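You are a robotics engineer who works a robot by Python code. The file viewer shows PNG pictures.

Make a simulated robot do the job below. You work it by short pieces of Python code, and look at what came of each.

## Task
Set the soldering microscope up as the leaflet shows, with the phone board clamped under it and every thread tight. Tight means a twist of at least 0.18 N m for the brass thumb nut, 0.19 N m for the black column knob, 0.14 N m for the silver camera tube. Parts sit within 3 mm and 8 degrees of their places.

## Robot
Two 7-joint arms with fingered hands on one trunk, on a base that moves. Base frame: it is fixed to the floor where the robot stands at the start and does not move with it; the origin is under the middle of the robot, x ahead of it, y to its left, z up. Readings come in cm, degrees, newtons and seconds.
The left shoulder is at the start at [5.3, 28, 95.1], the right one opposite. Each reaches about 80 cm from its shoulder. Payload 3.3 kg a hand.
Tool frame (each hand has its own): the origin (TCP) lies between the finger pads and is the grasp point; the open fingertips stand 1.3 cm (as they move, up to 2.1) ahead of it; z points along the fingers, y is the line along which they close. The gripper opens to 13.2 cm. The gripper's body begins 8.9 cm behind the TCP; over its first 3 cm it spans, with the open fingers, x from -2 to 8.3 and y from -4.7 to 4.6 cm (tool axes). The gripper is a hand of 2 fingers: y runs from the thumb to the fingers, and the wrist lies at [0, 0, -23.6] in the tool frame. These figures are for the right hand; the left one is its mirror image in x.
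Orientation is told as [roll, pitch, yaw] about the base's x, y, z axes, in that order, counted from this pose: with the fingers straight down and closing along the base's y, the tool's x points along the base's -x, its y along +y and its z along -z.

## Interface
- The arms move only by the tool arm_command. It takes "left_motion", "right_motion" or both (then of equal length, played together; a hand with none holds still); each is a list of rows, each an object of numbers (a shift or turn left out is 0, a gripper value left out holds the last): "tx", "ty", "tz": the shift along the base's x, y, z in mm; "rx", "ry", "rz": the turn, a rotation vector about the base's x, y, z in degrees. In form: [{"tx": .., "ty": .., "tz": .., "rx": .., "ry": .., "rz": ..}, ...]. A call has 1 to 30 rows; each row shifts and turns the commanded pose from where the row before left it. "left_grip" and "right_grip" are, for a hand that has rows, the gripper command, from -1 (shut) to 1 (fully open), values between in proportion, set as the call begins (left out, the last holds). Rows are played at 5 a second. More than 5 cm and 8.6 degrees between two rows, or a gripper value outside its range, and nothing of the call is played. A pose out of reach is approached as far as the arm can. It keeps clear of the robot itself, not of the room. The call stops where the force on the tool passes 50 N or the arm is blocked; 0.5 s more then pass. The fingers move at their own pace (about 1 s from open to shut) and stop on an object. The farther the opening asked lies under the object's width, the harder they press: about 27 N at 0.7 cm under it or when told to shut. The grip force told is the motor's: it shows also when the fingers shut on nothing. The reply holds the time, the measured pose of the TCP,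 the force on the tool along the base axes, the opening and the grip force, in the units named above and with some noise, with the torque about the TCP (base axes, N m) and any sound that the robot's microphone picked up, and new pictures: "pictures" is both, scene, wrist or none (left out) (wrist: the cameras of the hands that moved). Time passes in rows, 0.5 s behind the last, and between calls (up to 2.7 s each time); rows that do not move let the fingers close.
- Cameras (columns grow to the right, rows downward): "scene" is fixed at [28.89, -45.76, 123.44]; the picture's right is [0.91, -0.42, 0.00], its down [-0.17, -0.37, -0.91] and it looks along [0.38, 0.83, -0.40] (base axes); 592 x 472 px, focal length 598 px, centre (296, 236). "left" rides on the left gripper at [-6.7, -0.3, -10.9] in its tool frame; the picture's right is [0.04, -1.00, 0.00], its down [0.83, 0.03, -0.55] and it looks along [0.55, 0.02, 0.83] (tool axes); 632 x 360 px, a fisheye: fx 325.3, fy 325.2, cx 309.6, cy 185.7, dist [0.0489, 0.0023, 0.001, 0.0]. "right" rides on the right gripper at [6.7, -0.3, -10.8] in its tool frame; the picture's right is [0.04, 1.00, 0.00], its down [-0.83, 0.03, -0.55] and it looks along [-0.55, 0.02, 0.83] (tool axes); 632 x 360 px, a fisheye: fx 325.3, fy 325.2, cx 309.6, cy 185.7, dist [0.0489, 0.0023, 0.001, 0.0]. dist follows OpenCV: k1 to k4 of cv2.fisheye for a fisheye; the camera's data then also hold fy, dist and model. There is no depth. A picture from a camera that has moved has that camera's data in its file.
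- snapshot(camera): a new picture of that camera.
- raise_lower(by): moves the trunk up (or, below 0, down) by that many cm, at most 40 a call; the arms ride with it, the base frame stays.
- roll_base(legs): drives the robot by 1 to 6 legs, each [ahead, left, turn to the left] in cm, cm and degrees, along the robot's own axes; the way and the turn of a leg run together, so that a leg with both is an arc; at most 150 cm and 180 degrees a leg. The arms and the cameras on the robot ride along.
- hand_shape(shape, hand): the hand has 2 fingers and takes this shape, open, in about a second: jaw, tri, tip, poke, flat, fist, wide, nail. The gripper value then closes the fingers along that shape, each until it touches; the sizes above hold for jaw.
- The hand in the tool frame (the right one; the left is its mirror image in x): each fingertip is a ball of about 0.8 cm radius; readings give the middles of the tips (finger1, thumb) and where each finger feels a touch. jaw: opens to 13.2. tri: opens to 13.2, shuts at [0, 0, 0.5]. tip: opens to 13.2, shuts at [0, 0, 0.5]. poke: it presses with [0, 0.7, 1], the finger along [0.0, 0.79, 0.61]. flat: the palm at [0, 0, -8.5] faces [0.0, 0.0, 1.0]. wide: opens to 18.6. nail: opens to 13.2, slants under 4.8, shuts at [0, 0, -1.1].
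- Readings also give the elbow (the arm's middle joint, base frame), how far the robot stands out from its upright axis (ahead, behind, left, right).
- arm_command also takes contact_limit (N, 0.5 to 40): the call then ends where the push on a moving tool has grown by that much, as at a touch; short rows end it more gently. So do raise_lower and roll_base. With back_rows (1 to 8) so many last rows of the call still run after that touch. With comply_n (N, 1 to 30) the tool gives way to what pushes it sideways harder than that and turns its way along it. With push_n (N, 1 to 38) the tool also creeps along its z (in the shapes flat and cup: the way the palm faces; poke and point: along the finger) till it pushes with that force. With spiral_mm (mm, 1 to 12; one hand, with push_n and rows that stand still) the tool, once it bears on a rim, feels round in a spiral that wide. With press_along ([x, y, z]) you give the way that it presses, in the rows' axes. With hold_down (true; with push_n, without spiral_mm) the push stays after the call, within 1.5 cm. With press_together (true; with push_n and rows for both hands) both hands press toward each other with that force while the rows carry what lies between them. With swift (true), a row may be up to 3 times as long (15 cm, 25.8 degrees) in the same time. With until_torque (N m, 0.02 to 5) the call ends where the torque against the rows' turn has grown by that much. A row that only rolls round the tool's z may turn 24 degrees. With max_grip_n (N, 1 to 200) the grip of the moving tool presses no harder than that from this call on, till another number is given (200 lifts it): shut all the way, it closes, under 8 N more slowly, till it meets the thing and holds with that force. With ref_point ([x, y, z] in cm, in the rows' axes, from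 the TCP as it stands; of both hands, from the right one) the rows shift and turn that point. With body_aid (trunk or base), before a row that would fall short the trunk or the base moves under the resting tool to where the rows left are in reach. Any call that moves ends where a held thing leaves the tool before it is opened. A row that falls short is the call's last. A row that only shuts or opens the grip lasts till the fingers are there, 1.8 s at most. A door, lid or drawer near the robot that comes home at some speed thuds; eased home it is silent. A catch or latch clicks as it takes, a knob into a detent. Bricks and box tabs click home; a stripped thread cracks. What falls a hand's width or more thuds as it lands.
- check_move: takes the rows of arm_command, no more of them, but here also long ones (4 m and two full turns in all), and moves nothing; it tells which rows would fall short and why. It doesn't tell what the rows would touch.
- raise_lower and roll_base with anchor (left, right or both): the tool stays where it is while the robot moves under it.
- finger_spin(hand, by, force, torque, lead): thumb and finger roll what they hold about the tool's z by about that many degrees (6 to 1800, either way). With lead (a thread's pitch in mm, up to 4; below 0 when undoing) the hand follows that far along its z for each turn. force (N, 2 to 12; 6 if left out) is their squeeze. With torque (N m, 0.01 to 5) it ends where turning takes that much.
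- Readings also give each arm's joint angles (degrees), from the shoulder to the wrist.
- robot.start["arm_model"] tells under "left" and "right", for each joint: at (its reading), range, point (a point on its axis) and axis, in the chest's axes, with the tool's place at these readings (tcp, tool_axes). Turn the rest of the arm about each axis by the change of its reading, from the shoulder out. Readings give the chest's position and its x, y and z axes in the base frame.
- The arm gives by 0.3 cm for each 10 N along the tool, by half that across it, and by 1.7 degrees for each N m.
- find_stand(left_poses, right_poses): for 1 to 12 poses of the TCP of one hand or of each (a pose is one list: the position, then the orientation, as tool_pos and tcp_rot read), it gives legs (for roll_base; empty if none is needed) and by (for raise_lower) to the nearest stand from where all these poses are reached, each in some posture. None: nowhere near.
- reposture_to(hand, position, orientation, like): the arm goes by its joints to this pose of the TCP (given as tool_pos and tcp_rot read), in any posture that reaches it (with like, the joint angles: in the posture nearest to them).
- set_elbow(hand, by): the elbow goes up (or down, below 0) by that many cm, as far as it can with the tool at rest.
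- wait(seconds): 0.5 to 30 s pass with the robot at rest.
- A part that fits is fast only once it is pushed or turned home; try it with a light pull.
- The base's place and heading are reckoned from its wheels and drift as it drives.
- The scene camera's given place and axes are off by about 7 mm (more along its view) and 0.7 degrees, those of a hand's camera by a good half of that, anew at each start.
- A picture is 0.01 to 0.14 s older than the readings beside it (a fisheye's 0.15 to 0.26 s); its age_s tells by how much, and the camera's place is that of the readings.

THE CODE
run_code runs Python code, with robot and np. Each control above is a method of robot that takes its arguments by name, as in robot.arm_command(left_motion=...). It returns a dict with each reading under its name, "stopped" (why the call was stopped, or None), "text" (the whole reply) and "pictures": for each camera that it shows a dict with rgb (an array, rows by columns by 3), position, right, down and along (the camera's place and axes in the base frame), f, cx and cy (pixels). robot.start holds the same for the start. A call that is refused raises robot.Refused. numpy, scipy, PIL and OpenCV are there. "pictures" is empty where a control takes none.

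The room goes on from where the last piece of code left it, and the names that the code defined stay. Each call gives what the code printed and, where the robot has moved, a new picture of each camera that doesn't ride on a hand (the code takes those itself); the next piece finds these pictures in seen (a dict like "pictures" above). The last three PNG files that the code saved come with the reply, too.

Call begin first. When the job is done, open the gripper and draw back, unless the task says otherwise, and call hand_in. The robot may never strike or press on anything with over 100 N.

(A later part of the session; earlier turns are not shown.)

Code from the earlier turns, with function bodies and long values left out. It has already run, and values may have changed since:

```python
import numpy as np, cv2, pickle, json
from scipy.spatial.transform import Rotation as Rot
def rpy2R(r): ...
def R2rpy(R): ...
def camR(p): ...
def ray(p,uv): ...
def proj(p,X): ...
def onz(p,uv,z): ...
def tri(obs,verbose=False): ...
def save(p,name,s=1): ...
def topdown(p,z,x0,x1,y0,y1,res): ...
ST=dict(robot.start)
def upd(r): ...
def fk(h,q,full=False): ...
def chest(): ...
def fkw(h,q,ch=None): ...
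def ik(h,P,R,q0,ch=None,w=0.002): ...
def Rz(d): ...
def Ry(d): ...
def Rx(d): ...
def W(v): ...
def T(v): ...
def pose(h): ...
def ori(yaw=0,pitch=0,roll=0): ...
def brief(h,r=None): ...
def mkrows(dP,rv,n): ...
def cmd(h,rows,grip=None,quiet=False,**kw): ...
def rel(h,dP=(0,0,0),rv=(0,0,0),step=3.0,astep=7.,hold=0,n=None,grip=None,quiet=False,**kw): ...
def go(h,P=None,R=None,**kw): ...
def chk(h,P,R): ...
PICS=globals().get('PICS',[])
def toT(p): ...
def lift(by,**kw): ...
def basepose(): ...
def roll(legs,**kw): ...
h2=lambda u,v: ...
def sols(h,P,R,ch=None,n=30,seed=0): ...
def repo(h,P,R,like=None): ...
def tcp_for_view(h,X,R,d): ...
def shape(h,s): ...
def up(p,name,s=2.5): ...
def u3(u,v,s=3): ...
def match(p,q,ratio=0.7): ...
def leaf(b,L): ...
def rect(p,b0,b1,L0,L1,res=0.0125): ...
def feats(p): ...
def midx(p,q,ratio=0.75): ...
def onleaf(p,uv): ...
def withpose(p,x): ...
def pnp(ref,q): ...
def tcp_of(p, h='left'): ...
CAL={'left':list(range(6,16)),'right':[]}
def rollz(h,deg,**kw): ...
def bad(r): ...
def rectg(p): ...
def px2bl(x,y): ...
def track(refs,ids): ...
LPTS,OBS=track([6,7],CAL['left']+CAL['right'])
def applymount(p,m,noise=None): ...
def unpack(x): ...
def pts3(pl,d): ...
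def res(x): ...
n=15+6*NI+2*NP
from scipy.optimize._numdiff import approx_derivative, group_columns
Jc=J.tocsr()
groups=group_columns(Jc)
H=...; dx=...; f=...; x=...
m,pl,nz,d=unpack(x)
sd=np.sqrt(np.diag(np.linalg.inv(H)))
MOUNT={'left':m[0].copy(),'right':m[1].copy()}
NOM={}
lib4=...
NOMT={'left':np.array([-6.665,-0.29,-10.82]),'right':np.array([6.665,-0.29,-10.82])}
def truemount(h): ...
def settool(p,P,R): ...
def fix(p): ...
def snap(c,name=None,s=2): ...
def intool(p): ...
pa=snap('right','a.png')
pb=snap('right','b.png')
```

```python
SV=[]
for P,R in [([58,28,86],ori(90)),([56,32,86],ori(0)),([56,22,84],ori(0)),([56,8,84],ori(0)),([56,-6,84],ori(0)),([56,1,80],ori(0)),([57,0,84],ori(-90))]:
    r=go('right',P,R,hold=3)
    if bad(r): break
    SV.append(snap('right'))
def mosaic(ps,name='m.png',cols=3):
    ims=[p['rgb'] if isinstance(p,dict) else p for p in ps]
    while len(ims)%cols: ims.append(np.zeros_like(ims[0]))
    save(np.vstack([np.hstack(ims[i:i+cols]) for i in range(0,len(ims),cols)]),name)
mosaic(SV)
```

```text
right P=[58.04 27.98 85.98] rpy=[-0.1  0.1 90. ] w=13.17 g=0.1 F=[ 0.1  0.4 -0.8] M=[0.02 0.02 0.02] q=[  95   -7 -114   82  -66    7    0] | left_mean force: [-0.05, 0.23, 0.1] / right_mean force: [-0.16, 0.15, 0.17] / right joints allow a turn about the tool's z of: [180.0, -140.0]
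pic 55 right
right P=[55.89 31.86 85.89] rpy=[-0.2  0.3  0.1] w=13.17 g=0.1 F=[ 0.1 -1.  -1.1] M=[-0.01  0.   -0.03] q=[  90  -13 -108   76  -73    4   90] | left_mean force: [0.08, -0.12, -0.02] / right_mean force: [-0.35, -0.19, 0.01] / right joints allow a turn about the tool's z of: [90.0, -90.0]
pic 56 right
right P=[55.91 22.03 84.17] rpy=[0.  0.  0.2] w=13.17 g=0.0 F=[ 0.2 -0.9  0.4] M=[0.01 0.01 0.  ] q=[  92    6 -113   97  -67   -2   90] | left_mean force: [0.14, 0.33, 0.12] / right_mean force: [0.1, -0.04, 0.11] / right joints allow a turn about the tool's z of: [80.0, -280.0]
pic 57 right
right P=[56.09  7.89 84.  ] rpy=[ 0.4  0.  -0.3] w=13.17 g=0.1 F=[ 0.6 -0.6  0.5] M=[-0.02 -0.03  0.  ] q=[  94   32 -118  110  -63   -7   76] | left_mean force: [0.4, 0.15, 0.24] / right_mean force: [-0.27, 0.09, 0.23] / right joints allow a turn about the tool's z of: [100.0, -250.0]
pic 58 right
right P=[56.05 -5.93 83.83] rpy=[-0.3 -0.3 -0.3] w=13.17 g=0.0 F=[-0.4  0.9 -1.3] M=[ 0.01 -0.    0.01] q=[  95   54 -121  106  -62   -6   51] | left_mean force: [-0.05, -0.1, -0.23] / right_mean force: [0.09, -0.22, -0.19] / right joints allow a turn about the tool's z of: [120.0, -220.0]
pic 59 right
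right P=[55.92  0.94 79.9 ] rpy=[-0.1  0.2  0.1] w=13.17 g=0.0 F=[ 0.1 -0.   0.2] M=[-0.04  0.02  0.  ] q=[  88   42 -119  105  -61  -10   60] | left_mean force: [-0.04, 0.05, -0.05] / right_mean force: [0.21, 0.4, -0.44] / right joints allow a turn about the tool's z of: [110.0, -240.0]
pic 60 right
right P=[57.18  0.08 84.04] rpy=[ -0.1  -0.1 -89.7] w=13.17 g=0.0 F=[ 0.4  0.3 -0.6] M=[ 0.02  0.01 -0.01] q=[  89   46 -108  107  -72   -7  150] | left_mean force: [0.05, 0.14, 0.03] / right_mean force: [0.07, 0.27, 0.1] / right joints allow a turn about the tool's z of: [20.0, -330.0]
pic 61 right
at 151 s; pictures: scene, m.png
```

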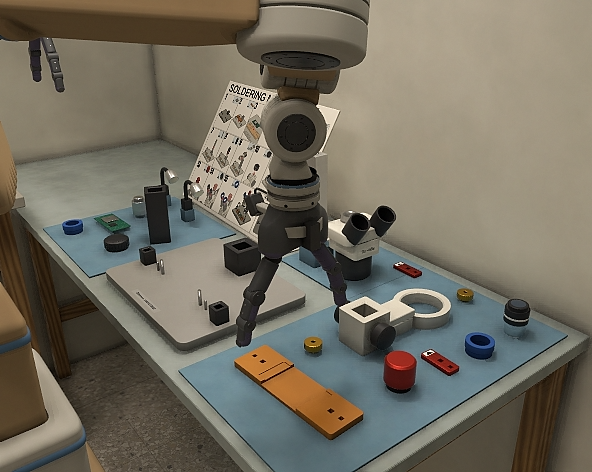

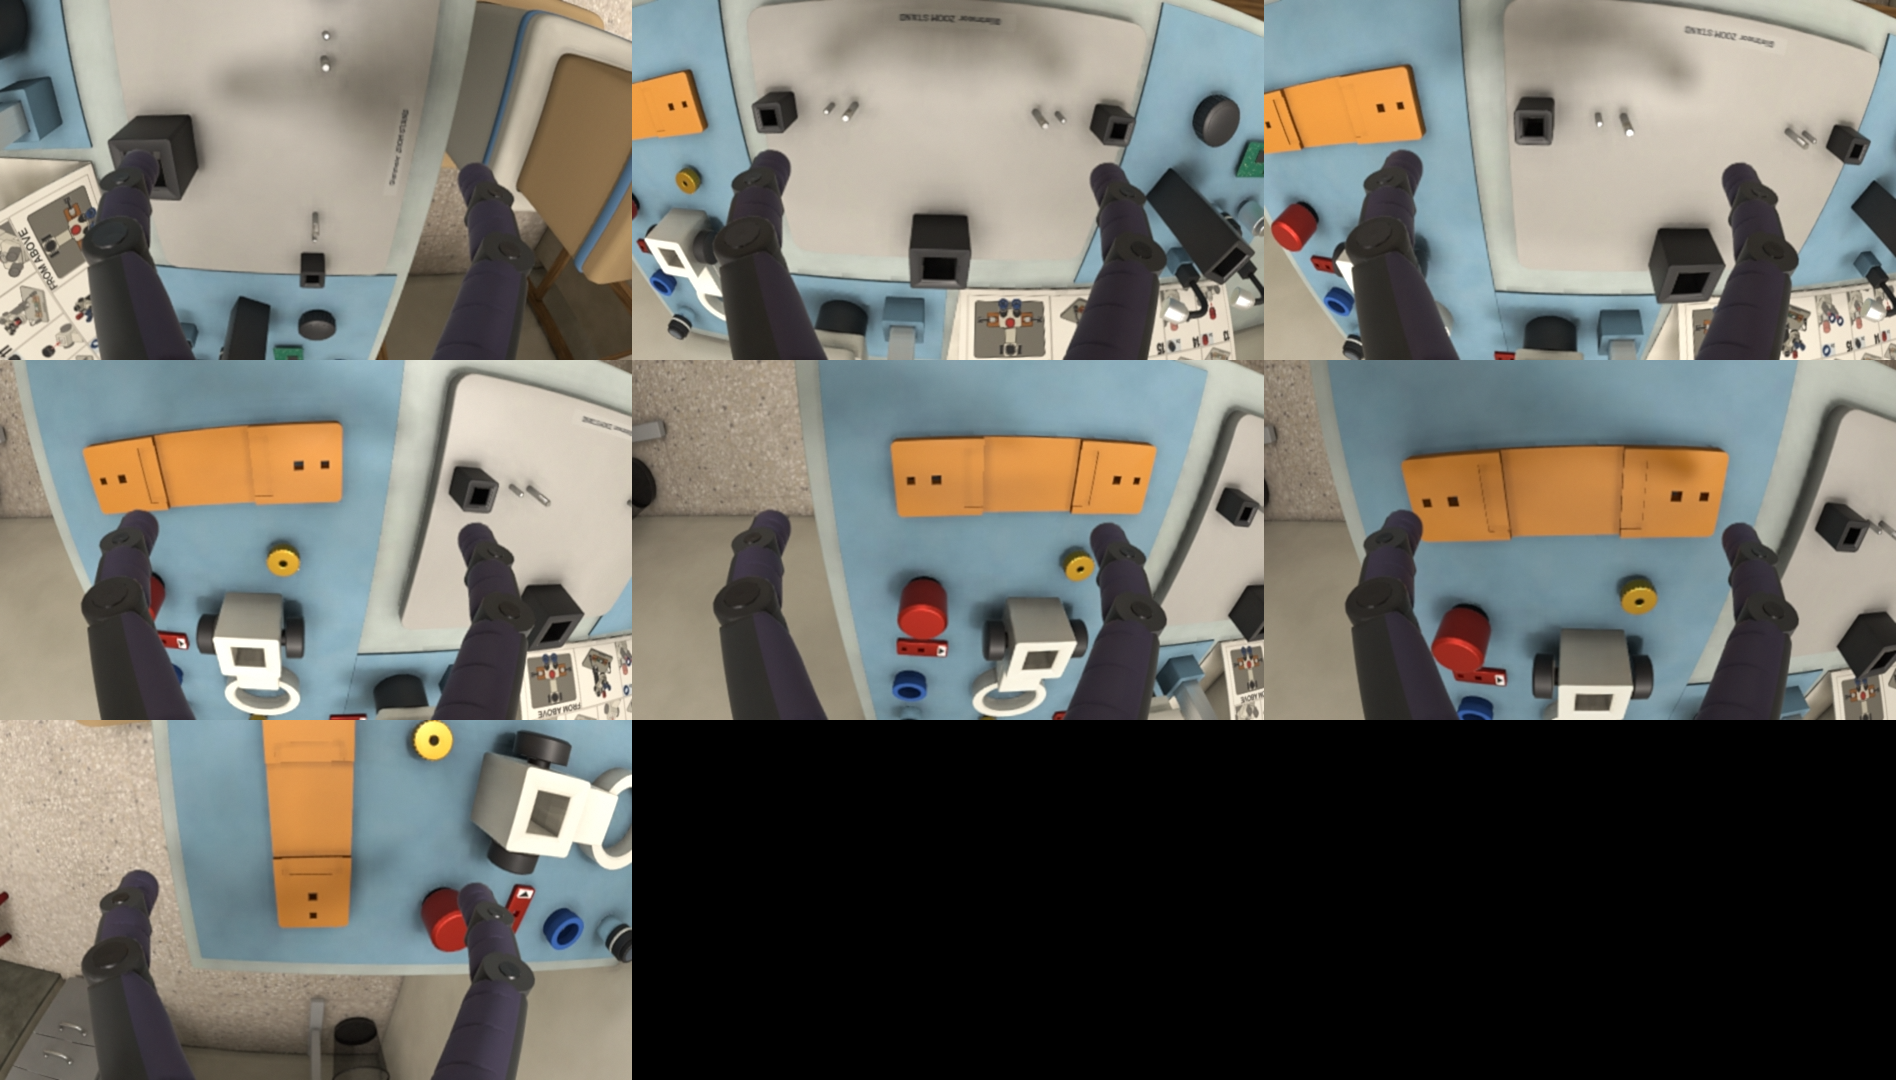

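```python
lib5=r'''
from scipy.ndimage import map_coordinates, gaussian_filter
def box(x,y,z0,sx,sy,h,r=0.0,e='tvb',solid=True,R=None,yaw=0): return dict(c=np.array([x,y,z0],float),hx=sx/2-r,hy=sy/2-r,r=r,h=h,e=e,solid=solid,cyl=False,R=Rz(yaw) if R is None else R)
def cyl(x,y,z0,d,h,e='tvb',solid=True,R=None): return dict(c=np.array([x,y,z0],float),hx=0.,hy=0.,r=d/2,h=h,e=e,solid=solid,cyl=True,R=np.eye(3) if R is None else R)
def rim(x,y,z,sx,sy=None,**k): return cyl(x,y,z,sx,0,e='T',solid=False,**k) if sy is None else box(x,y,z,sx,sy,0,e='T',solid=False,**k)
NS=10
def prim_samples(pr,cam):
    R=pr['R']; c=R.T@(cam-pr['c']); hx,hy,r,h=pr['hx'],pr['hy'],pr['r'],pr['h']; P=[];Tn=[];V=[]
    s=(np.arange(NS)+.5)/NS*1.7-.85
    if pr['cyl']:
        a=np.arange(32)*np.pi/16; n=np.c_[np.cos(a),np.sin(a)]; o=n*r
    else:
        n=np.repeat(np.array([[1,0],[0,1],[-1,0],[0,-1.]]),NS,0)
        o=np.r_[np.c_[0*s+hx+r,s*hy],np.c_[s*hx,0*s+hy+r],np.c_[0*s-hx-r,s*hy],np.c_[s*hx,0*s-hy-r]]
    t=np.c_[-n[:,1],n[:,0],0*n[:,0]]; dv=c[:2]-o
    cs=(dv*n).sum(1)/np.sqrt((dv**2).sum(1)+(c[2]-h/2)**2); front=cs>0.02
    top=c[2]>h; bot=c[2]<0; e=pr['e']; one=np.ones(len(o),bool)
    if 'T' in e: P.append(np.c_[o,0*o[:,0]+h]);Tn.append(t);V.append(one)
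    if 't' in e: P.append(np.c_[o,0*o[:,0]+h]);Tn.append(t);V.append(front|top)
    if 'f' in e: P.append(np.c_[o,0*o[:,0]+h]);Tn.append(t);V.append(~front&top)
    if 'b' in e: P.append(np.c_[o,0*o[:,0]]);Tn.append(t);V.append(front|bot)
    if 'v' in e:
        cen=np.array([[hx,hy],[-hx,hy],[-hx,-hy],[hx,-hy]]); d=c[:2]-cen; L=np.linalg.norm(d,axis=1); a0=np.arctan2(d[:,1],d[:,0]); da=np.arccos(np.clip(r/L,-1,1))
        ref=np.arctan2(-c[1],-c[0])
        for sg in(1,-1):
            a=a0+sg*da; pts=cen+r*np.c_[np.cos(a),np.sin(a)]; q=pts-c[:2]
            ang=(np.arctan2(q[:,1],q[:,0])-ref+np.pi)%(2*np.pi)-np.pi; k=np.argmax(-sg*ang)
            P.append(np.c_[np.tile(pts[k],(NS,1)),(s+1)/2*h]);Tn.append(np.tile([0,0,1.],(NS,1)));V.append(np.full(NS,L.min()>r*1.2 and (abs(c[0])>hx+r or abs(c[1])>hy+r or pr['cyl'])))
    if not P: return np.zeros((0,3)),np.zeros((0,3)),np.zeros(0,bool)
    return np.vstack(P)@R.T+pr['c'],np.vstack(Tn)@R.T,np.concatenate(V)
def sdf(pr,X):
    x=(X-pr['c'])@pr['R']; q=np.abs(x[...,:2])-[pr['hx'],pr['hy']]
    d=np.linalg.norm(np.maximum(q,0),axis=-1)+np.minimum(q.max(-1),0)-pr['r']
    return np.maximum(d,np.abs(x[...,2]-pr['h']/2)-abs(pr['h'])/2)
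def place(prims,P,R):
    return [dict(pr,c=np.asarray(P,float)+R@pr['c'],R=R@pr['R']) for pr in prims]
def finger_caps(p):
    if 'tool' not in p: return []
    P,R=p['tool']; out=[]
    for tp in p['tips']:
        tp=np.array(tp); sg=np.sign(tp[1]) if abs(tp[1])>0.05 else 1
        base=np.array([0,sg*3.0,-9.5]); mid=np.array([0,sg*(0.75*abs(tp[1])+1.3),tp[2]-3.5])
        for a,b,r0,r1 in((tp,mid,1.0,1.45),(mid,base,1.5,2.0)):
            for u in np.linspace(0,1,6): out.append((P+R@(a+(b-a)*u),r0+(r1-r0)*u))
    return out
def model_samples(prims,p,occl=True):
    cam=p['position']; S=[prim_samples(pr,cam) for pr in prims]
    X=np.vstack([s[0] for s in S]); Tn=np.vstack([s[1] for s in S]); V=np.concatenate([s[2] for s in S])
    if occl:
        d=cam-X; L=np.linalg.norm(d,axis=1); d=d/L[:,None]; ts=np.r_[np.arange(0.1,2,0.1),np.arange(2,14,0.3)]
        Q=X[:,None]+d[:,None]*np.minimum(ts[None,:],L[:,None])[...,None]
        for pr in prims:
            if pr['solid']: V&=sdf(pr,Q).min(1)>-0.035
        for c,r in finger_caps(p):
            t=((c-X)*d).sum(1); V&=~((np.linalg.norm(X+d*t[:,None]-c,axis=1)<r)&(t>0.3)&(t<L))
        uv=proj(p,X); H,Wd=p['rgb'].shape[:2]; V&=(uv[:,0]>4)&(uv[:,0]<Wd-5)&(uv[:,1]>4)&(uv[:,1]<H-5)&((X-cam)@p['along']>1)
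    return X,Tn,V
def find_edges(p,uv,nn,S,thr=3.):
    im=p.get('flt')
    if im is None: im=p['flt']=gaussian_filter(p['rgb'].astype(np.float32),(0.6,0.6,0))
    ts=np.arange(-S-.75,S+.76,0.25); Q=uv[:,None]+nn[:,None]*ts[None,:,None]; tt=np.c_[-nn[:,1],nn[:,0]]
    val=0
    for o in(-1,0,1):
        Qo=(Q+o*tt[:,None]).astype(np.float32); val=val+cv2.remap(im,Qo[...,0],Qo[...,1],cv2.INTER_CUBIC,borderMode=cv2.BORDER_REPLICATE)/3
    g=np.linalg.norm(val[:,4:]-val[:,:-4],axis=2)/np.sqrt(3); t2=ts[2:-2]
    pk=np.zeros_like(g,bool); pk[:,1:-1]=(g[:,1:-1]>=g[:,:-2])&(g[:,1:-1]>g[:,2:])
    sc=np.where(pk,g*np.exp(-0.5*(t2/(0.6*S))**2),0); k=np.clip(sc.argmax(1),1,len(t2)-2); i=np.arange(len(k))
    a,b,c=g[i,k-1],g[i,k],g[i,k+1]; off=t2[k]+0.25*np.clip(0.5*(a-c)/np.minimum(a-2*b+c,-1e-6),-1,1)
    w=np.where((sc.max(1)>0)&(b>thr),np.minimum(b/15,1),0)
    return off,w
def jig(p,n):
    if 'tool' not in p:
        return withpose(p,n)
    P,R=p['tool']; return settool(p,P+n[:3],Rot.from_rotvec(n[3:],degrees=True).as_matrix()@R)
def efit(model,par,free,pics,S=(6,4,3,2,1.5,1.5),noise=(0.05,0.07),prior=None,verbose=True,sig=0.6):
    par=dict(par); free=free.split() if isinstance(free,str) else list(free); nf=len(free); nn_=6*len(pics) if noise else 0
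    x=np.r_[[par[k] for k in free],np.zeros(nn_)].astype(float); x0=x.copy(); prior=prior or {}
    ps=np.r_[[prior.get(k,30.) for k in free],np.tile([noise[0]]*3+[noise[1]]*3,len(pics)) if noise else []]
    for p in pics:
        if 'flt' not in p: p['flt']=gaussian_filter(p['rgb'].astype(np.float32),(0.6,0.6,0))
    def mk(x): return model(dict(par,**dict(zip(free,x[:nf]))))
    def cam(x,j): return jig(pics[j],x[nf+6*j:nf+6*j+6]) if noise else pics[j]
    for s in S:
        prims=mk(x); H=np.diag(1/ps**2); g=(x-x0)/ps**2; al=[]; cnt=0
        dpr=[]
        for k in range(nf):
            y=x.copy(); y[k]+=1e-3; dpr.append(mk(y))
        Js=[];os_=[];ws=[]
        for j in range(len(pics)):
            q=cam(x,j); X,Tn,V=model_samples(prims,q)
            if V.sum()==0: continue
            uv=proj(q,X[V]); t=proj(q,X[V]+1e-3*Tn[V])-uv; t/=np.linalg.norm(t,axis=1,keepdims=True); nn=np.c_[-t[:,1],t[:,0]]
            off,w=find_edges(q,uv,nn,s); J=np.zeros((len(uv),len(x)))
            for k in range(nf): J[:,k]=((proj(q,model_samples(dpr[k],q,False)[0][V])-uv)*nn).sum(1)/1e-3
            if noise:
                for k in range(6):
                    y=x.copy(); y[nf+6*j+k]+=1e-3; J[:,nf+6*j+k]=((proj(cam(y,j),X[V])-uv)*nn).sum(1)/1e-3
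            J[np.abs(J).max(1)>400]=0
            Js.append(J);os_.append(off);ws.append(w)
        J=np.vstack(Js);off=np.concatenate(os_);w=np.concatenate(ws); dx=np.zeros(len(x))
        for it in range(6):
            e=off-J@dx; ww=w/(1+(e/max(0.4,s/(1.5+it)))**2)/sig**2
            Hh=H+(J.T*ww)@J; dx=np.linalg.solve(Hh,(J.T*ww)@off-g)
        x=x+dx
    sd=np.sqrt(np.diag(np.linalg.inv(Hh))); out=dict(par,**dict(zip(free,[float(v) for v in x[:nf]])))
    out['_pics']=[cam(x,j) for j in range(len(pics))]
    if verbose: print(' '.join(f"{k}={x[i]:.3f}({sd[i]*100:.0f})" for i,k in enumerate(free)),f"| med {np.median(abs(e[w>0])):.2f}px n={int((w>0).sum())}/{len(w)} inl={(abs(e[w>0])<0.7).mean():.2f}")
    return out
def view(p,X,half,size=450,prims=None,marks=None,up=None):
    X=np.asarray(X,float); z=X-p['position']; D=np.linalg.norm(z); z=z/D
    upv=np.array(up,float) if up is not None else np.asarray(p['down'])*(1 if p.get('model') else -1)
    xr=np.cross(z,upv); xr/=np.linalg.norm(xr); yd=np.cross(z,xr)
    w,h=(size,size) if np.isscalar(size) else size; f=w/2/half*D
    v=dict(position=p['position'],right=xr,down=yd,along=z,f=f,cx=(w-1)/2,cy=(h-1)/2)
    U,Vv=np.meshgrid(np.arange(w),np.arange(h)); Q=p['position']+z+xr*((U-v['cx'])/f)[...,None]+yd*((Vv-v['cy'])/f)[...,None]
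    uv=proj(p,Q).astype(np.float32); im=cv2.remap(p['rgb'],uv[...,0],uv[...,1],cv2.INTER_CUBIC)
    if prims:
        Xs,_,V=model_samples(prims,p)
        for u in proj(v,Xs[V]): cv2.circle(im,(int(u[0]*16),int(u[1]*16)),20,(0,255,0),-1,cv2.LINE_AA,4)
    if marks is not None:
        for u in proj(v,np.array(marks,float).reshape(-1,3)): cv2.drawMarker(im,(int(round(u[0])),int(round(u[1]))),(255,0,255),cv2.MARKER_CROSS,10,1)
    v['rgb']=im; return v
def gam(im,g=0.55):
    im=im['rgb'] if isinstance(im,dict) else im
    return (255*(im/255.)**g).astype(np.uint8)
def mosaic(ps,name='m.png',cols=3):
    ims=[p['rgb'] if isinstance(p,dict) else p for p in ps]; cols=min(cols,len(ims))
    while len(ims)%cols: ims.append(np.zeros_like(ims[0]))
    save(np.vstack([np.hstack(ims[i:i+cols]) for i in range(0,len(ims),cols)]),name)
def posed(fn):
    def m(q): return place(fn(q),[q['x'],q['y'],q['z']],q.get('R0',np.eye(3))@Rx(q.get('rx',0))@Ry(q.get('ry',0))@Rz(q.get('yaw',0)))
    return m
def partR(q): return q.get('R0',np.eye(3))@Rx(q.get('rx',0))@Ry(q.get('ry',0))@Rz(q.get('yaw',0))
def partP(q): return np.array([q['x'],q['y'],q['z']])
'''
open('lib5.py','w').write(lib5); exec(lib5)
o=lambda k,u,v:(SV[k],(u-632*(k%3),v-360*(k//3)))
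print('studs top'); 
tri([o(0,325,67),o(1,847,118),o(2,1629,131)],True); tri([o(1,1045,124),o(2,1803,145),o(0,315,238)],True)
print('pins top'); tri([o(0,326,36),o(1,828,110),o(2,1599,123)],True); tri([o(1,1063,119),o(2,1812,141)],True)
print('stud base'); tri([o(1,855,105),o(2,1624,116)],True)
print('socket top'); tri([o(1,770,116),o(2,1534,128),o(3,480,494)],True); tri([o(1,1117,130),o(2,1853,151),o(0,312,276)],True); tri([o(1,939,270),o(2,1692,283),o(3,558,629)],True)
print('tray holes'); tri([o(3,325,464),o(4,1136,481),o(5,1703,496)],True); tri([o(3,103,481),o(4,911,481),o(5,1427,503),o(6,313,915)],True)
mosaic([view(SV[5],[56.7,0,73.3],12,(1400,560)),view(SV[4],[56.7,0,73.3],12,(1400,560))],cols=1)
```

```text
studs top
[57.17 25.54 76.49] [[-0.2, 1.0], [-0.0, -1.2], [-1.0, 1.0]]
[57.04 39.07 76.62] [[0.5, 0.4], [2.6, 1.3], [0.5, -3.1]]
pins top
[57.16 23.75 75.21] [[-0.3, 1.0], [-0.2, 0.1], [-0.8, -0.4]]
[57.1  40.88 75.18] [[-0.1, 0.5], [0.1, -0.5]]
stud base
[57.04 25.57 74.24] [[0.1, -0.9], [-0.1, 1.0]]
socket top
[57.15 19.62 76.28] [[0.5, -0.1], [-0.8, -1.7], [0.3, 1.8]]
[57.11 44.95 76.12] [[-0.8, -0.6], [0.1, -0.5], [-0.6, 0.8]]
[69.16 32.35 78.5 ] [[0.7, -2.6], [-1.0, 0.2], [0.5, 2.1]]
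tray holes
[56.76  9.1  73.3 ] [[-0.4, 0.4], [-0.7, -1.6], [1.3, 1.6]]
[57.93 -8.04 73.48] [[0.0, 0.5], [-1.0, -1.0], [0.4, 2.0], [-1.0, -0.7]]
at 151 s; pictures: m.png
```

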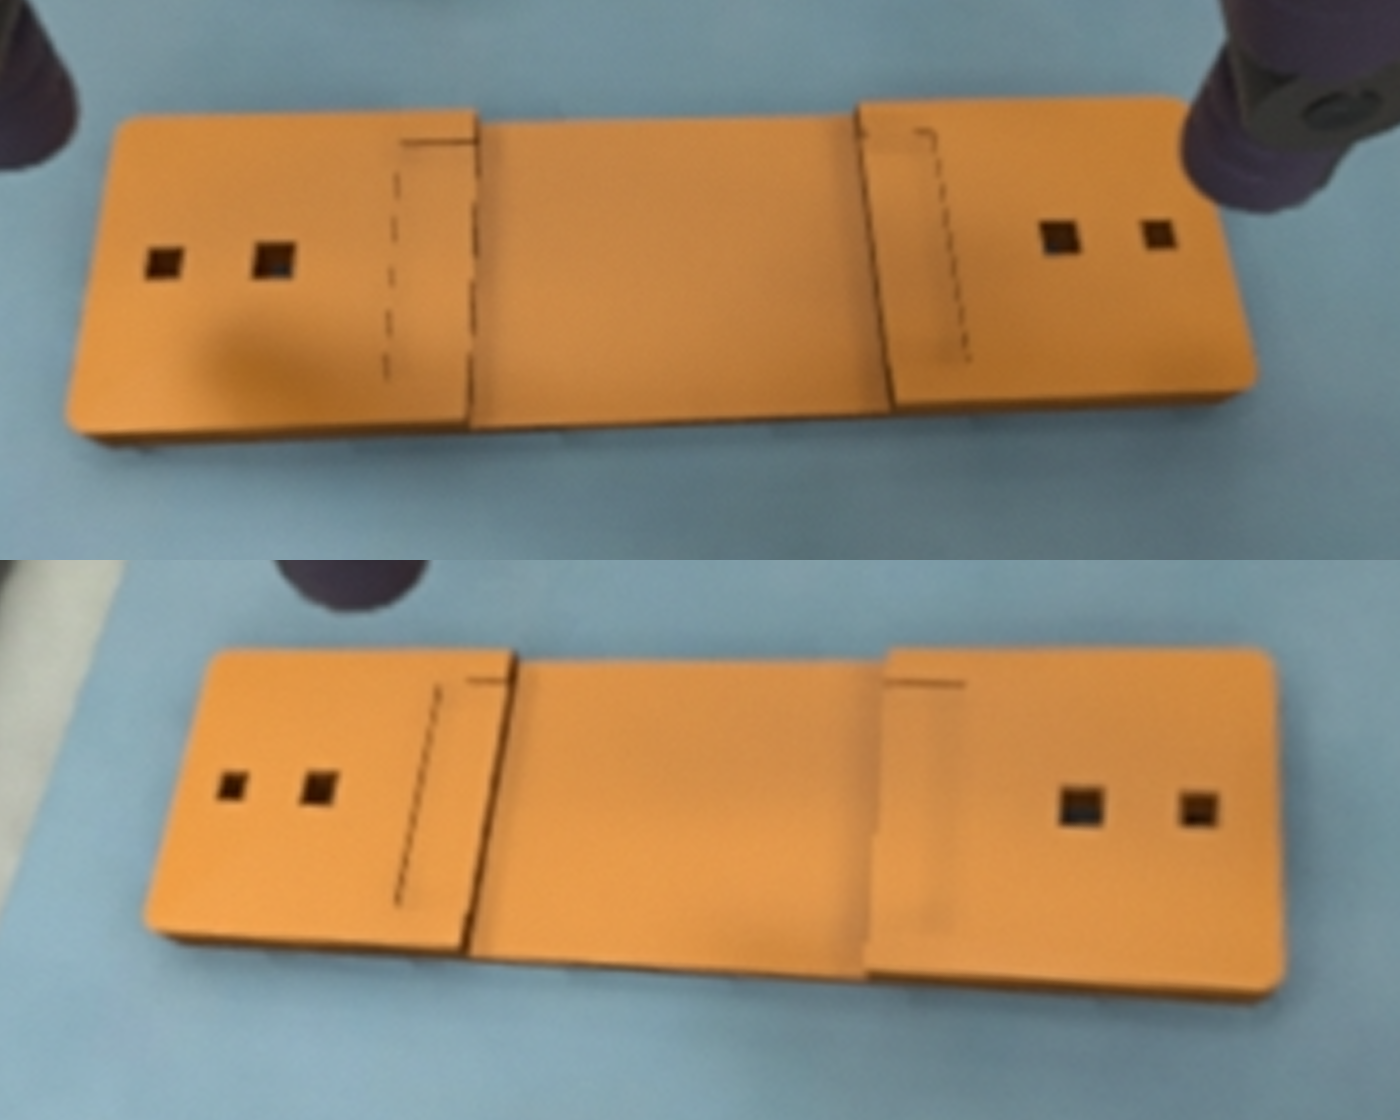

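```python
def f_tray(q):
    L=q['L'];w=q['w'];g=q['g'];h=q['h']
    o=[box(0,s*(g+(L/2-g)/2),-h,w,L/2-g,h,0.0,e='t') for s in(1,-1)]
    for s in(1,-1): o+=[rim(0,s*q['y1'],0,q['h1'],q['h1']),rim(0,s*q['y2'],0,q['h2'],q['h2'])]
    return o
m_tray=posed(f_tray)
TR=dict(x=57.35,y=0.52,z=73.38,yaw=3.9,L=20,w=5.2,g=3.5,h=1.0,y1=6.77,y2=8.57,h1=.7,h2=.6)
TR=efit(m_tray,TR,'x y z yaw L w y1 y2 h1 h2',SV[3:7])
TR=efit(m_tray,TR,'x y z yaw L w g y1 y2 h1 h2',SV[3:7])
def f_plate(q):
    o=[box(q['cx'],0,q['hc0'],q['cs'],q['cs'],q['hc'],0.25,e='tvb')]
    for s in(1,-1):
        o+=[box(0,s*q['yl'],0,q['ls'],q['ls'],q['hl'],0.15),cyl(0,s*q['y1'],0,q['d1'],q['hs'],e='v'),cyl(0,s*q['y2'],0,q['d2'],q['hp'],e='v')]
    return o
m_plate=posed(f_plate)
PL=dict(x=57.1,y=32.3,z=74.0,yaw=0,cx=12.05,cs=4.4,hc=4.4,hc0=0,yl=12.67,ls=2.2,hl=2.2,y1=6.77,y2=8.57,d1=.5,d2=.4,hs=2.5,hp=1.2)
pp=SV[:4]+[PICS[54]]
PL=efit(m_plate,PL,'x y z yaw cx cs hc yl ls hl',pp)
PL=efit(m_plate,PL,'x y z yaw cx cs hc yl ls hl y1 y2 d1 d2',pp,S=(3,2,1.5,1.5))
q=PL['_pics']; pr=m_plate(PL)
mosaic([view(TR['_pics'][2],[57.2,6,73.3],5,600,m_tray(TR)),view(q[2],[57,22.5,75],5,600,pr),view(q[1],[57,42.5,75],5,600,pr),view(q[4],[57,22.5,75],5,600,pr),view(q[1],[69,32.3,77],5,600,pr),view(q[2],[69,32.3,77],5,600,pr)])
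```

```text
x=57.359(3) y=0.463(3) z=73.317(4) yaw=4.004(4) L=19.634(4) w=5.808(1) y1=6.824(1) y2=8.629(2) h1=0.661(1) h2=0.559(1) | med 0.11px n=846/847 inl=0.99
x=57.330(4) y=0.471(3) z=73.411(8) yaw=4.006(4) L=19.541(8) w=5.781(2) g=3.477(2) y1=6.793(3) y2=8.590(3) h1=0.658(1) h2=0.557(1) | med 0.11px n=847/848 inl=0.99
x=57.100(2) y=32.274(3) z=73.889(3) yaw=0.241(4) cx=12.440(2) cs=4.928(1) hc=4.470(2) yl=12.735(1) ls=2.326(1) hl=2.613(1) | med 0.28px n=1251/1255 inl=0.91
x=57.086(3) y=32.260(4) z=73.920(6) yaw=0.238(4) cx=12.435(3) cs=4.917(2) hc=4.467(2) yl=12.721(3) ls=2.318(1) hl=2.617(2) y1=6.761(2) y2=8.551(2) d1=0.573(1) d2=0.469(1) | med 0.17px n=1250/1255 inl=0.93
at 151 s; pictures: m.png
```

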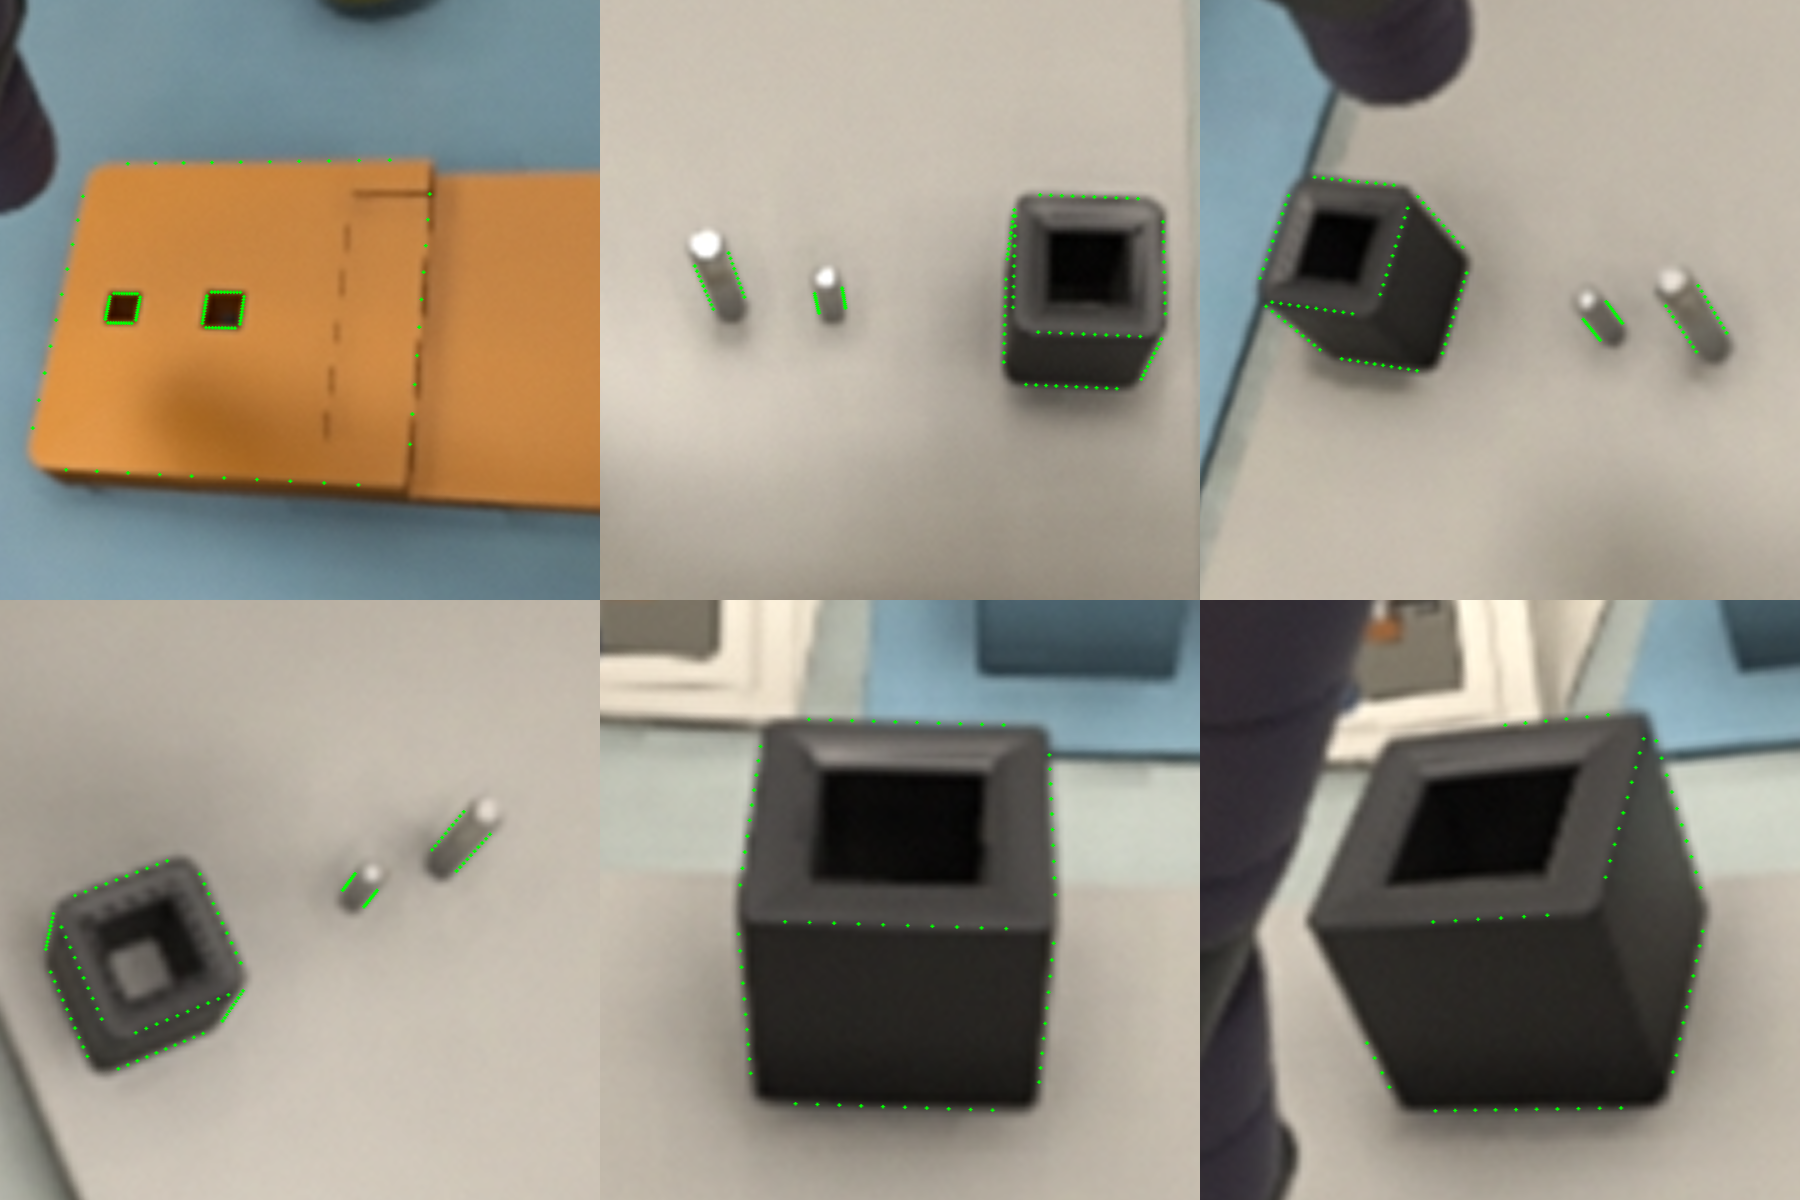

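```python
PL.update(y1=6.8,y2=8.6,yl=12.8,cx=12.5)
PL=efit(m_plate,PL,'x y z yaw cs hc ls hl d1 d2',pp,S=(3,2,1.5,1.5))
TR.update(y1=6.8,y2=8.6,g=3.5)
TR=efit(m_tray,TR,'x y z yaw L w h1 h2',SV[3:7],S=(3,2,1.5,1.5))
def f_tray2(q):
    return [box(0,0,-q['h'],q['w'],2*q['g'],q['h']-q['dm'],0,e='t'),box(0,0,-q['h'],q['w'],q['L'],0.01,0.5,e='b',solid=False)]
T2=efit(posed(f_tray2),dict(TR,dm=0.4,h=1.0),'dm h',TR['_pics'],noise=None,S=(3,2,1.5,1.5))
pr=posed(f_tray2)(T2)+m_tray(TR)
mosaic([view(TR['_pics'][0],[57.3,0.5,73.3],7,(900,600),pr),view(TR['_pics'][3],[57.3,-3,73.3],7,(900,600),pr)],cols=2)
```

```text
x=57.107(2) y=32.335(2) z=73.790(3) yaw=0.235(4) cs=4.943(1) hc=4.495(1) ls=2.331(1) hl=2.633(1) d1=0.576(1) d2=0.472(1) | med 0.17px n=1250/1255 inl=0.94
x=57.338(3) y=0.468(3) z=73.383(3) yaw=4.006(4) L=19.568(1) w=5.788(1) h1=0.659(1) h2=0.558(1) | med 0.11px n=846/847 inl=0.98
dm=0.492(1) h=0.955(3) | med 0.18px n=186/190 inl=0.84
at 151 s; pictures: m.png
```

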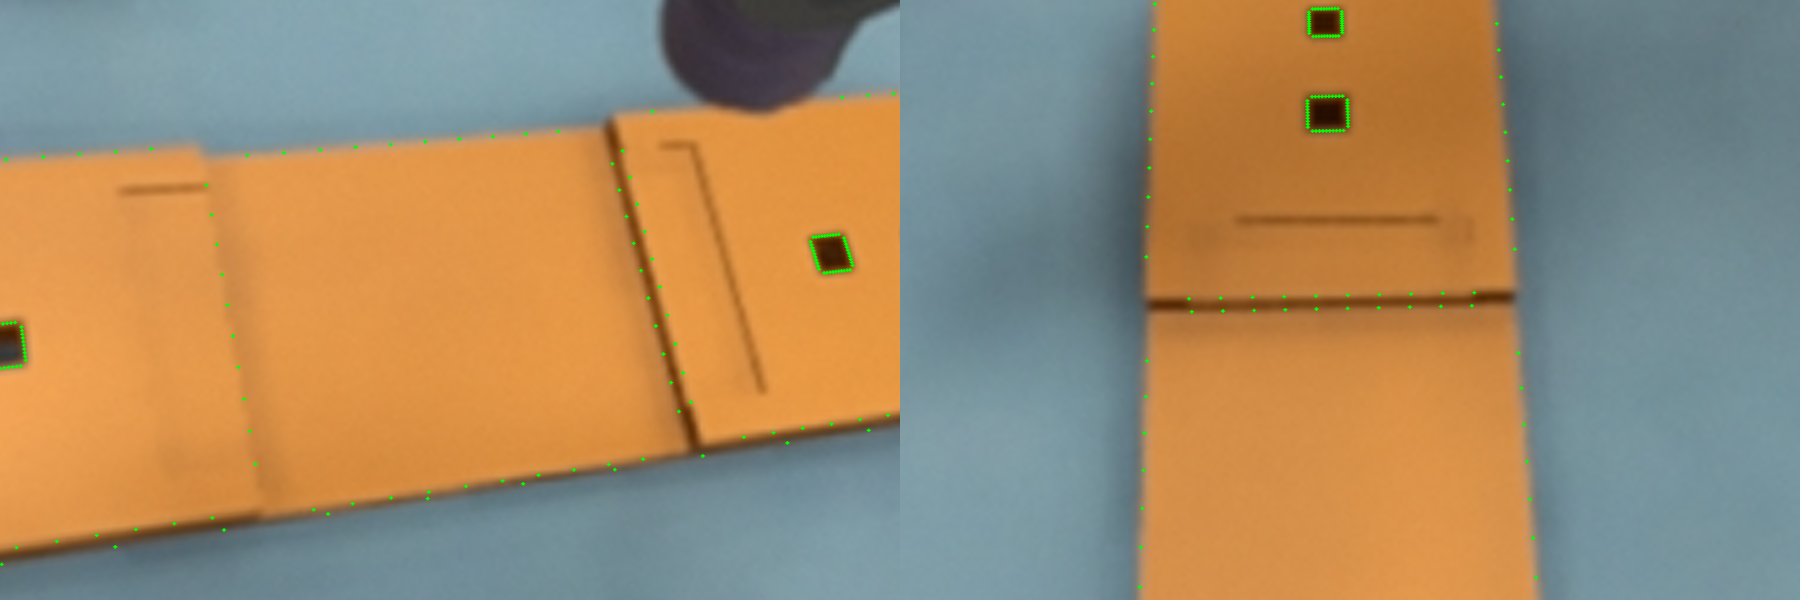

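```python
r=go('right',[56,18,90],ori(90),hold=1)
r=go('left',[54,46,97],ori(90))
r=go('left',[56,34,88],Rx(-50)@ori(90),hold=2)
def grip(h,g,n=5,**kw): return cmd(h,[{'tx':0.0}]*n,grip=g,**kw)
ims=[]
for s in('jaw','tip','nail'):
    upd(robot.hand_shape(shape=s,hand='right'))
    for g in(0.5,0,-0.3,-0.6,-0.8,-1):
        r=grip('right',g,quiet=True); print(s,g,ST['right_gripper_width'],ST['right_fingertips'],ST['right_grasp_force'])
        if g in(0,-0.6): p=snap('left'); ims.append(gam(view(p,[56,18,92.5],7,500,up=[0,0,1]),0.6))
mosaic(ims)
```

```text
right P=[55.96 17.93 90.09] rpy=[ 0.1 -0.2 90. ] w=13.17 g=0.1 F=[0.5 0.8 0.1] M=[-0.05  0.   -0.02] q=[ 104   14 -112  110  -68    6    4] | right joints allow a turn about the tool's z of: [170.0, -180.0]
left P=[54.14 45.98 97.09] rpy=[ 0.2  0.1 89.9] w=13.21 g=0.0 F=[-0.5  0.   0.4] M=[-0.03 -0.    0.  ] q=[ 121   14 -118  119  -59   16   12] | left joints allow a turn about the tool's z of: [190.0, -160.0]
left P=[55.99 33.92 87.94] rpy=[-0.5 49.7 90.1] w=13.21 g=0.1 F=[-0.1  0.4  0.7] M=[0.   0.   0.02] q=[  81   33 -118  106  -13    3  -25] | left_mean force: [0.58, -0.29, 0.04] / right_mean force: [-0.26, 0.09, -0.24] / left joints allow a turn about the tool's z of: [160.0, -210.0]
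jaw 0.5 9.47 [[-0.01, 5.67, 0.46], [-0.04, -5.81, 0.48]] 0.0
jaw 0 6.53 [[0.0, 4.13, 0.49], [0.02, -4.09, 0.41]] 0.0
pic 62 left
jaw -0.3 4.59 [[0.04, 3.09, 0.53], [0.07, -3.21, 0.55]] 0.0
jaw -0.6 2.47 [[-0.07, 2.14, 0.5], [-0.02, -2.23, 0.43]] 0.0
pic 63 left
jaw -0.8 1.16 [[0.0, 1.42, 0.46], [-0.01, -1.47, 0.5]] 0.1
jaw -1 0.0 [[0.03, 0.58, 0.51], [0.04, -0.4, 0.38]] 27.0
tip 0.5 9.87 [[0.0, 5.64, 0.55], [0.0, -5.86, 0.5]] 0.0
tip 0 6.59 [[-0.04, 4.11, 0.55], [0.01, -4.12, 0.48]] 0.0
pic 64 left
tip -0.3 4.61 [[-0.03, 3.09, 0.48], [0.02, -3.18, 0.53]] 0.1
tip -0.6 2.81 [[0.06, 1.98, 0.45], [-0.04, -2.23, 0.36]] 0.0
pic 65 left
tip -0.8 1.33 [[0.02, 1.43, 0.49], [-0.12, -1.52, 0.56]] 0.1
tip -1 0.0 [[-0.01, 0.44, 0.52], [-0.07, -0.43, 0.43]] 26.2
nail 0.5 9.69 [[-0.02, 5.66, 0.53], [0.06, -5.8, 0.44]] 0.0
nail 0 6.62 [[-0.03, 4.07, 0.07], [0.03, -4.22, 0.1]] 0.0
pic 66 left
nail -0.3 4.75 [[0.0, 3.01, -1.02], [-0.03, -3.04, -1.12]] 0.0
nail -0.6 2.49 [[0.03, 2.11, -1.05], [0.07, -2.21, -1.09]] 0.0
pic 67 left
nail -0.8 1.2 [[0.05, 1.45, -1.1], [-0.04, -1.44, -1.11]] 0.0
nail -1 0.0 [[-0.02, 0.42, -1.18], [0.02, -0.45, -1.19]] 27.0
at 198 s; pictures: scene, m.png
```

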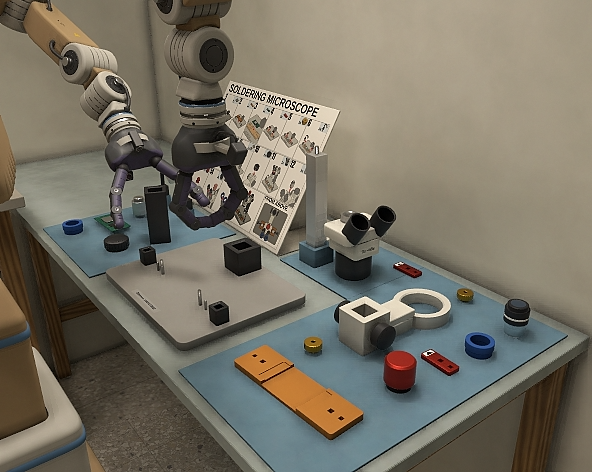

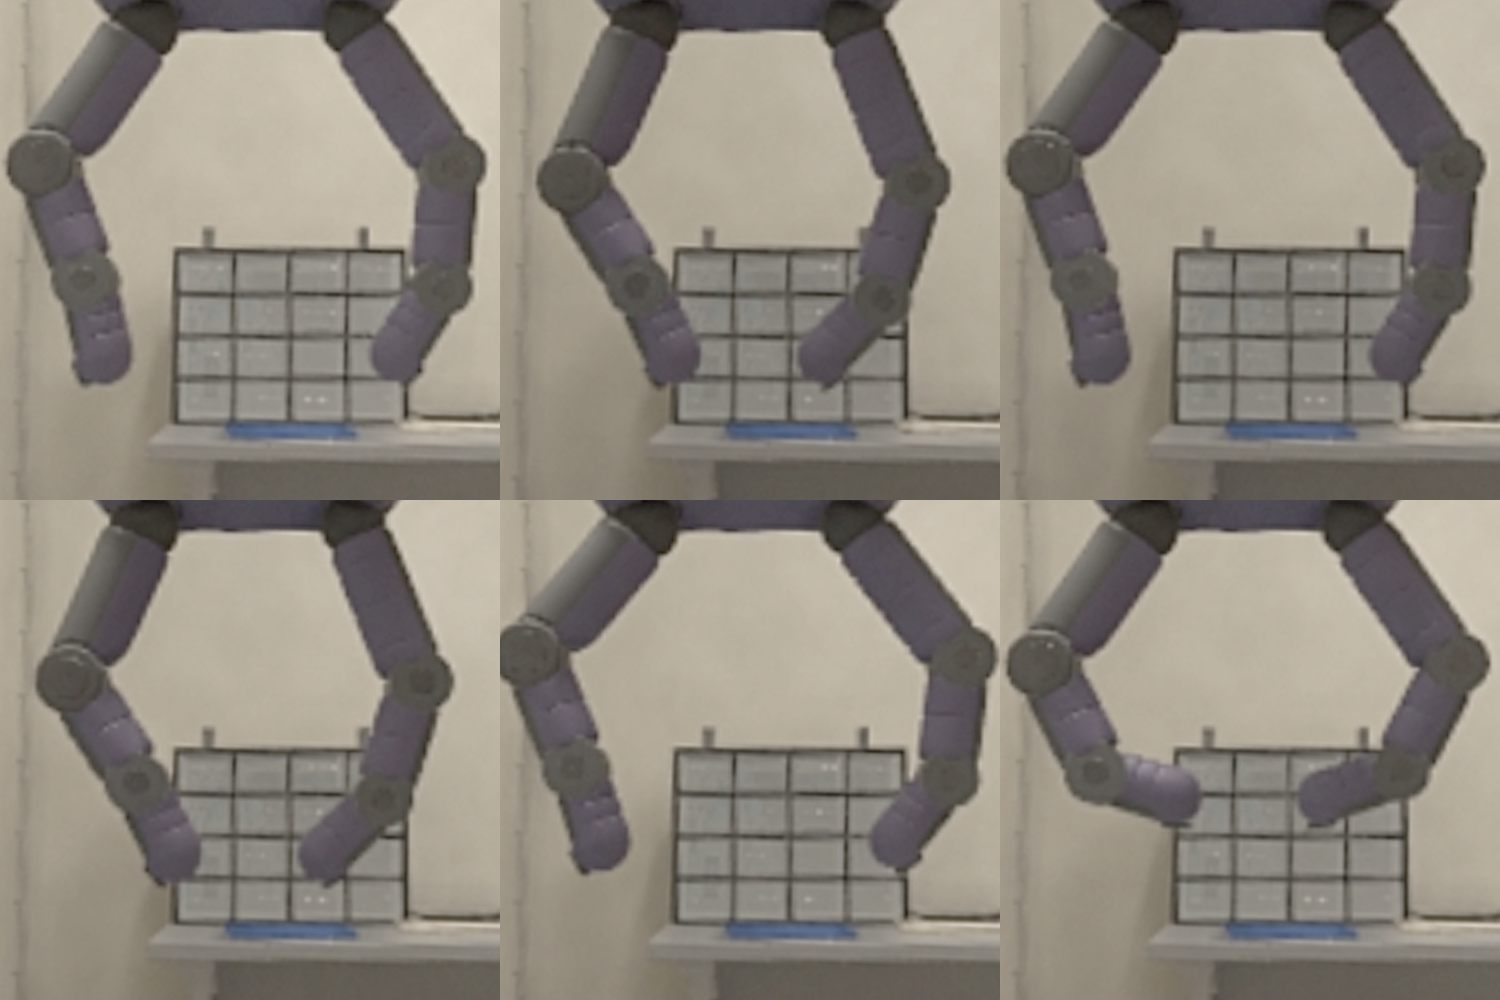

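```python
r=go('left',[54,46,97],ori(90)); r=go('left',[52,66,102],ori(150))
shape('right','jaw')
r=go('right',[56,2,88],ori(0))
r=go('right',[52,0.5,78],ori(0,-45),hold=3,step=2); p1=snap('right')
r=rel('right',[0,5,0],hold=3); p2=snap('right')
pr=posed(f_tray2)(T2)+m_tray(TR)
mosaic([view(p1,[57.3,0.5,73.0],12,(1800,400),up=[0,0,1]),view(p2,[57.3,4,73.0],7,(1800,500),pr,up=[0,0,1])[ 'rgb'][50:450]],cols=1)
```

```text
left P=[53.87 45.78 96.84] rpy=[-0.   0.3 90.2] w=13.21 g=0.0 F=[-0.5 -0.5 -0.4] M=[ 0.01 -0.01 -0.04] q=[ 120   14 -116  119  -60   15   13] | left joints allow a turn about the tool's z of: [190.0, -160.0]
left P=[ 52.11  66.09 102.22] rpy=[  0.4  -0.1 149.8] w=13.21 g=0.3 F=[0.6 0.2 0.3] M=[ 0.01 -0.01  0.01] q=[ 137   54 -126  130  -76   22   40] | left joints allow a turn about the tool's z of: [210.0, -130.0]
right P=[55.91 17.96 90.03] rpy=[ 0.1 -0.2 90. ] w=12.45 g=0.1 F=[1.  0.4 0.1] M=[-0.01 -0.03  0.  ] q=[ 103   14 -113  109  -67    5    4]
[[0.0, 7.18, 0.7], [0.0, -7.26, 0.47]]
right P=[55.84  1.79 88.06] rpy=[-0.   0.2 -0.1] w=13.1 g=0.1 F=[ 0.1 -0.   0.6] M=[ 0.01 -0.   -0.01] q=[  98   45 -112  115  -72   -2   69] | right joints allow a turn about the tool's z of: [100.0, -240.0]
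right P=[53.17  1.1  80.79] rpy=[  0.1 -33.2   0. ] w=13.1 g=0.1 F=[ 0.2  0.7 -0.4] M=[-0.04 -0.   -0.02] q=[  63   64 -122  132    1  -65   12] | right hand out of reach, approached as far as the arm can: row 6 (row 6: the arm can't take that pose from this posture; short by 1.3 cm and 5.0 degrees) / right joints allow a turn about the tool's z of: [160.0, -200.0]
pic 68 right
right P=[53.09  6.2  80.63] rpy=[  0.2 -33.3  -0. ] w=13.1 g=0.0 F=[ 0.8 -0.9 -0.2] M=[0. 0. 0.] q=[ 45  49 -86 132 -65 -74  62] | left_mean force: [-0.21, 0.03, 0.26] / right_mean force: [-0.19, -0.47, 0.41] / right joints allow a turn about the tool's z of: [310.0, -290.0]
pic 69 right
at 211 s; pictures: scene, m.png
```

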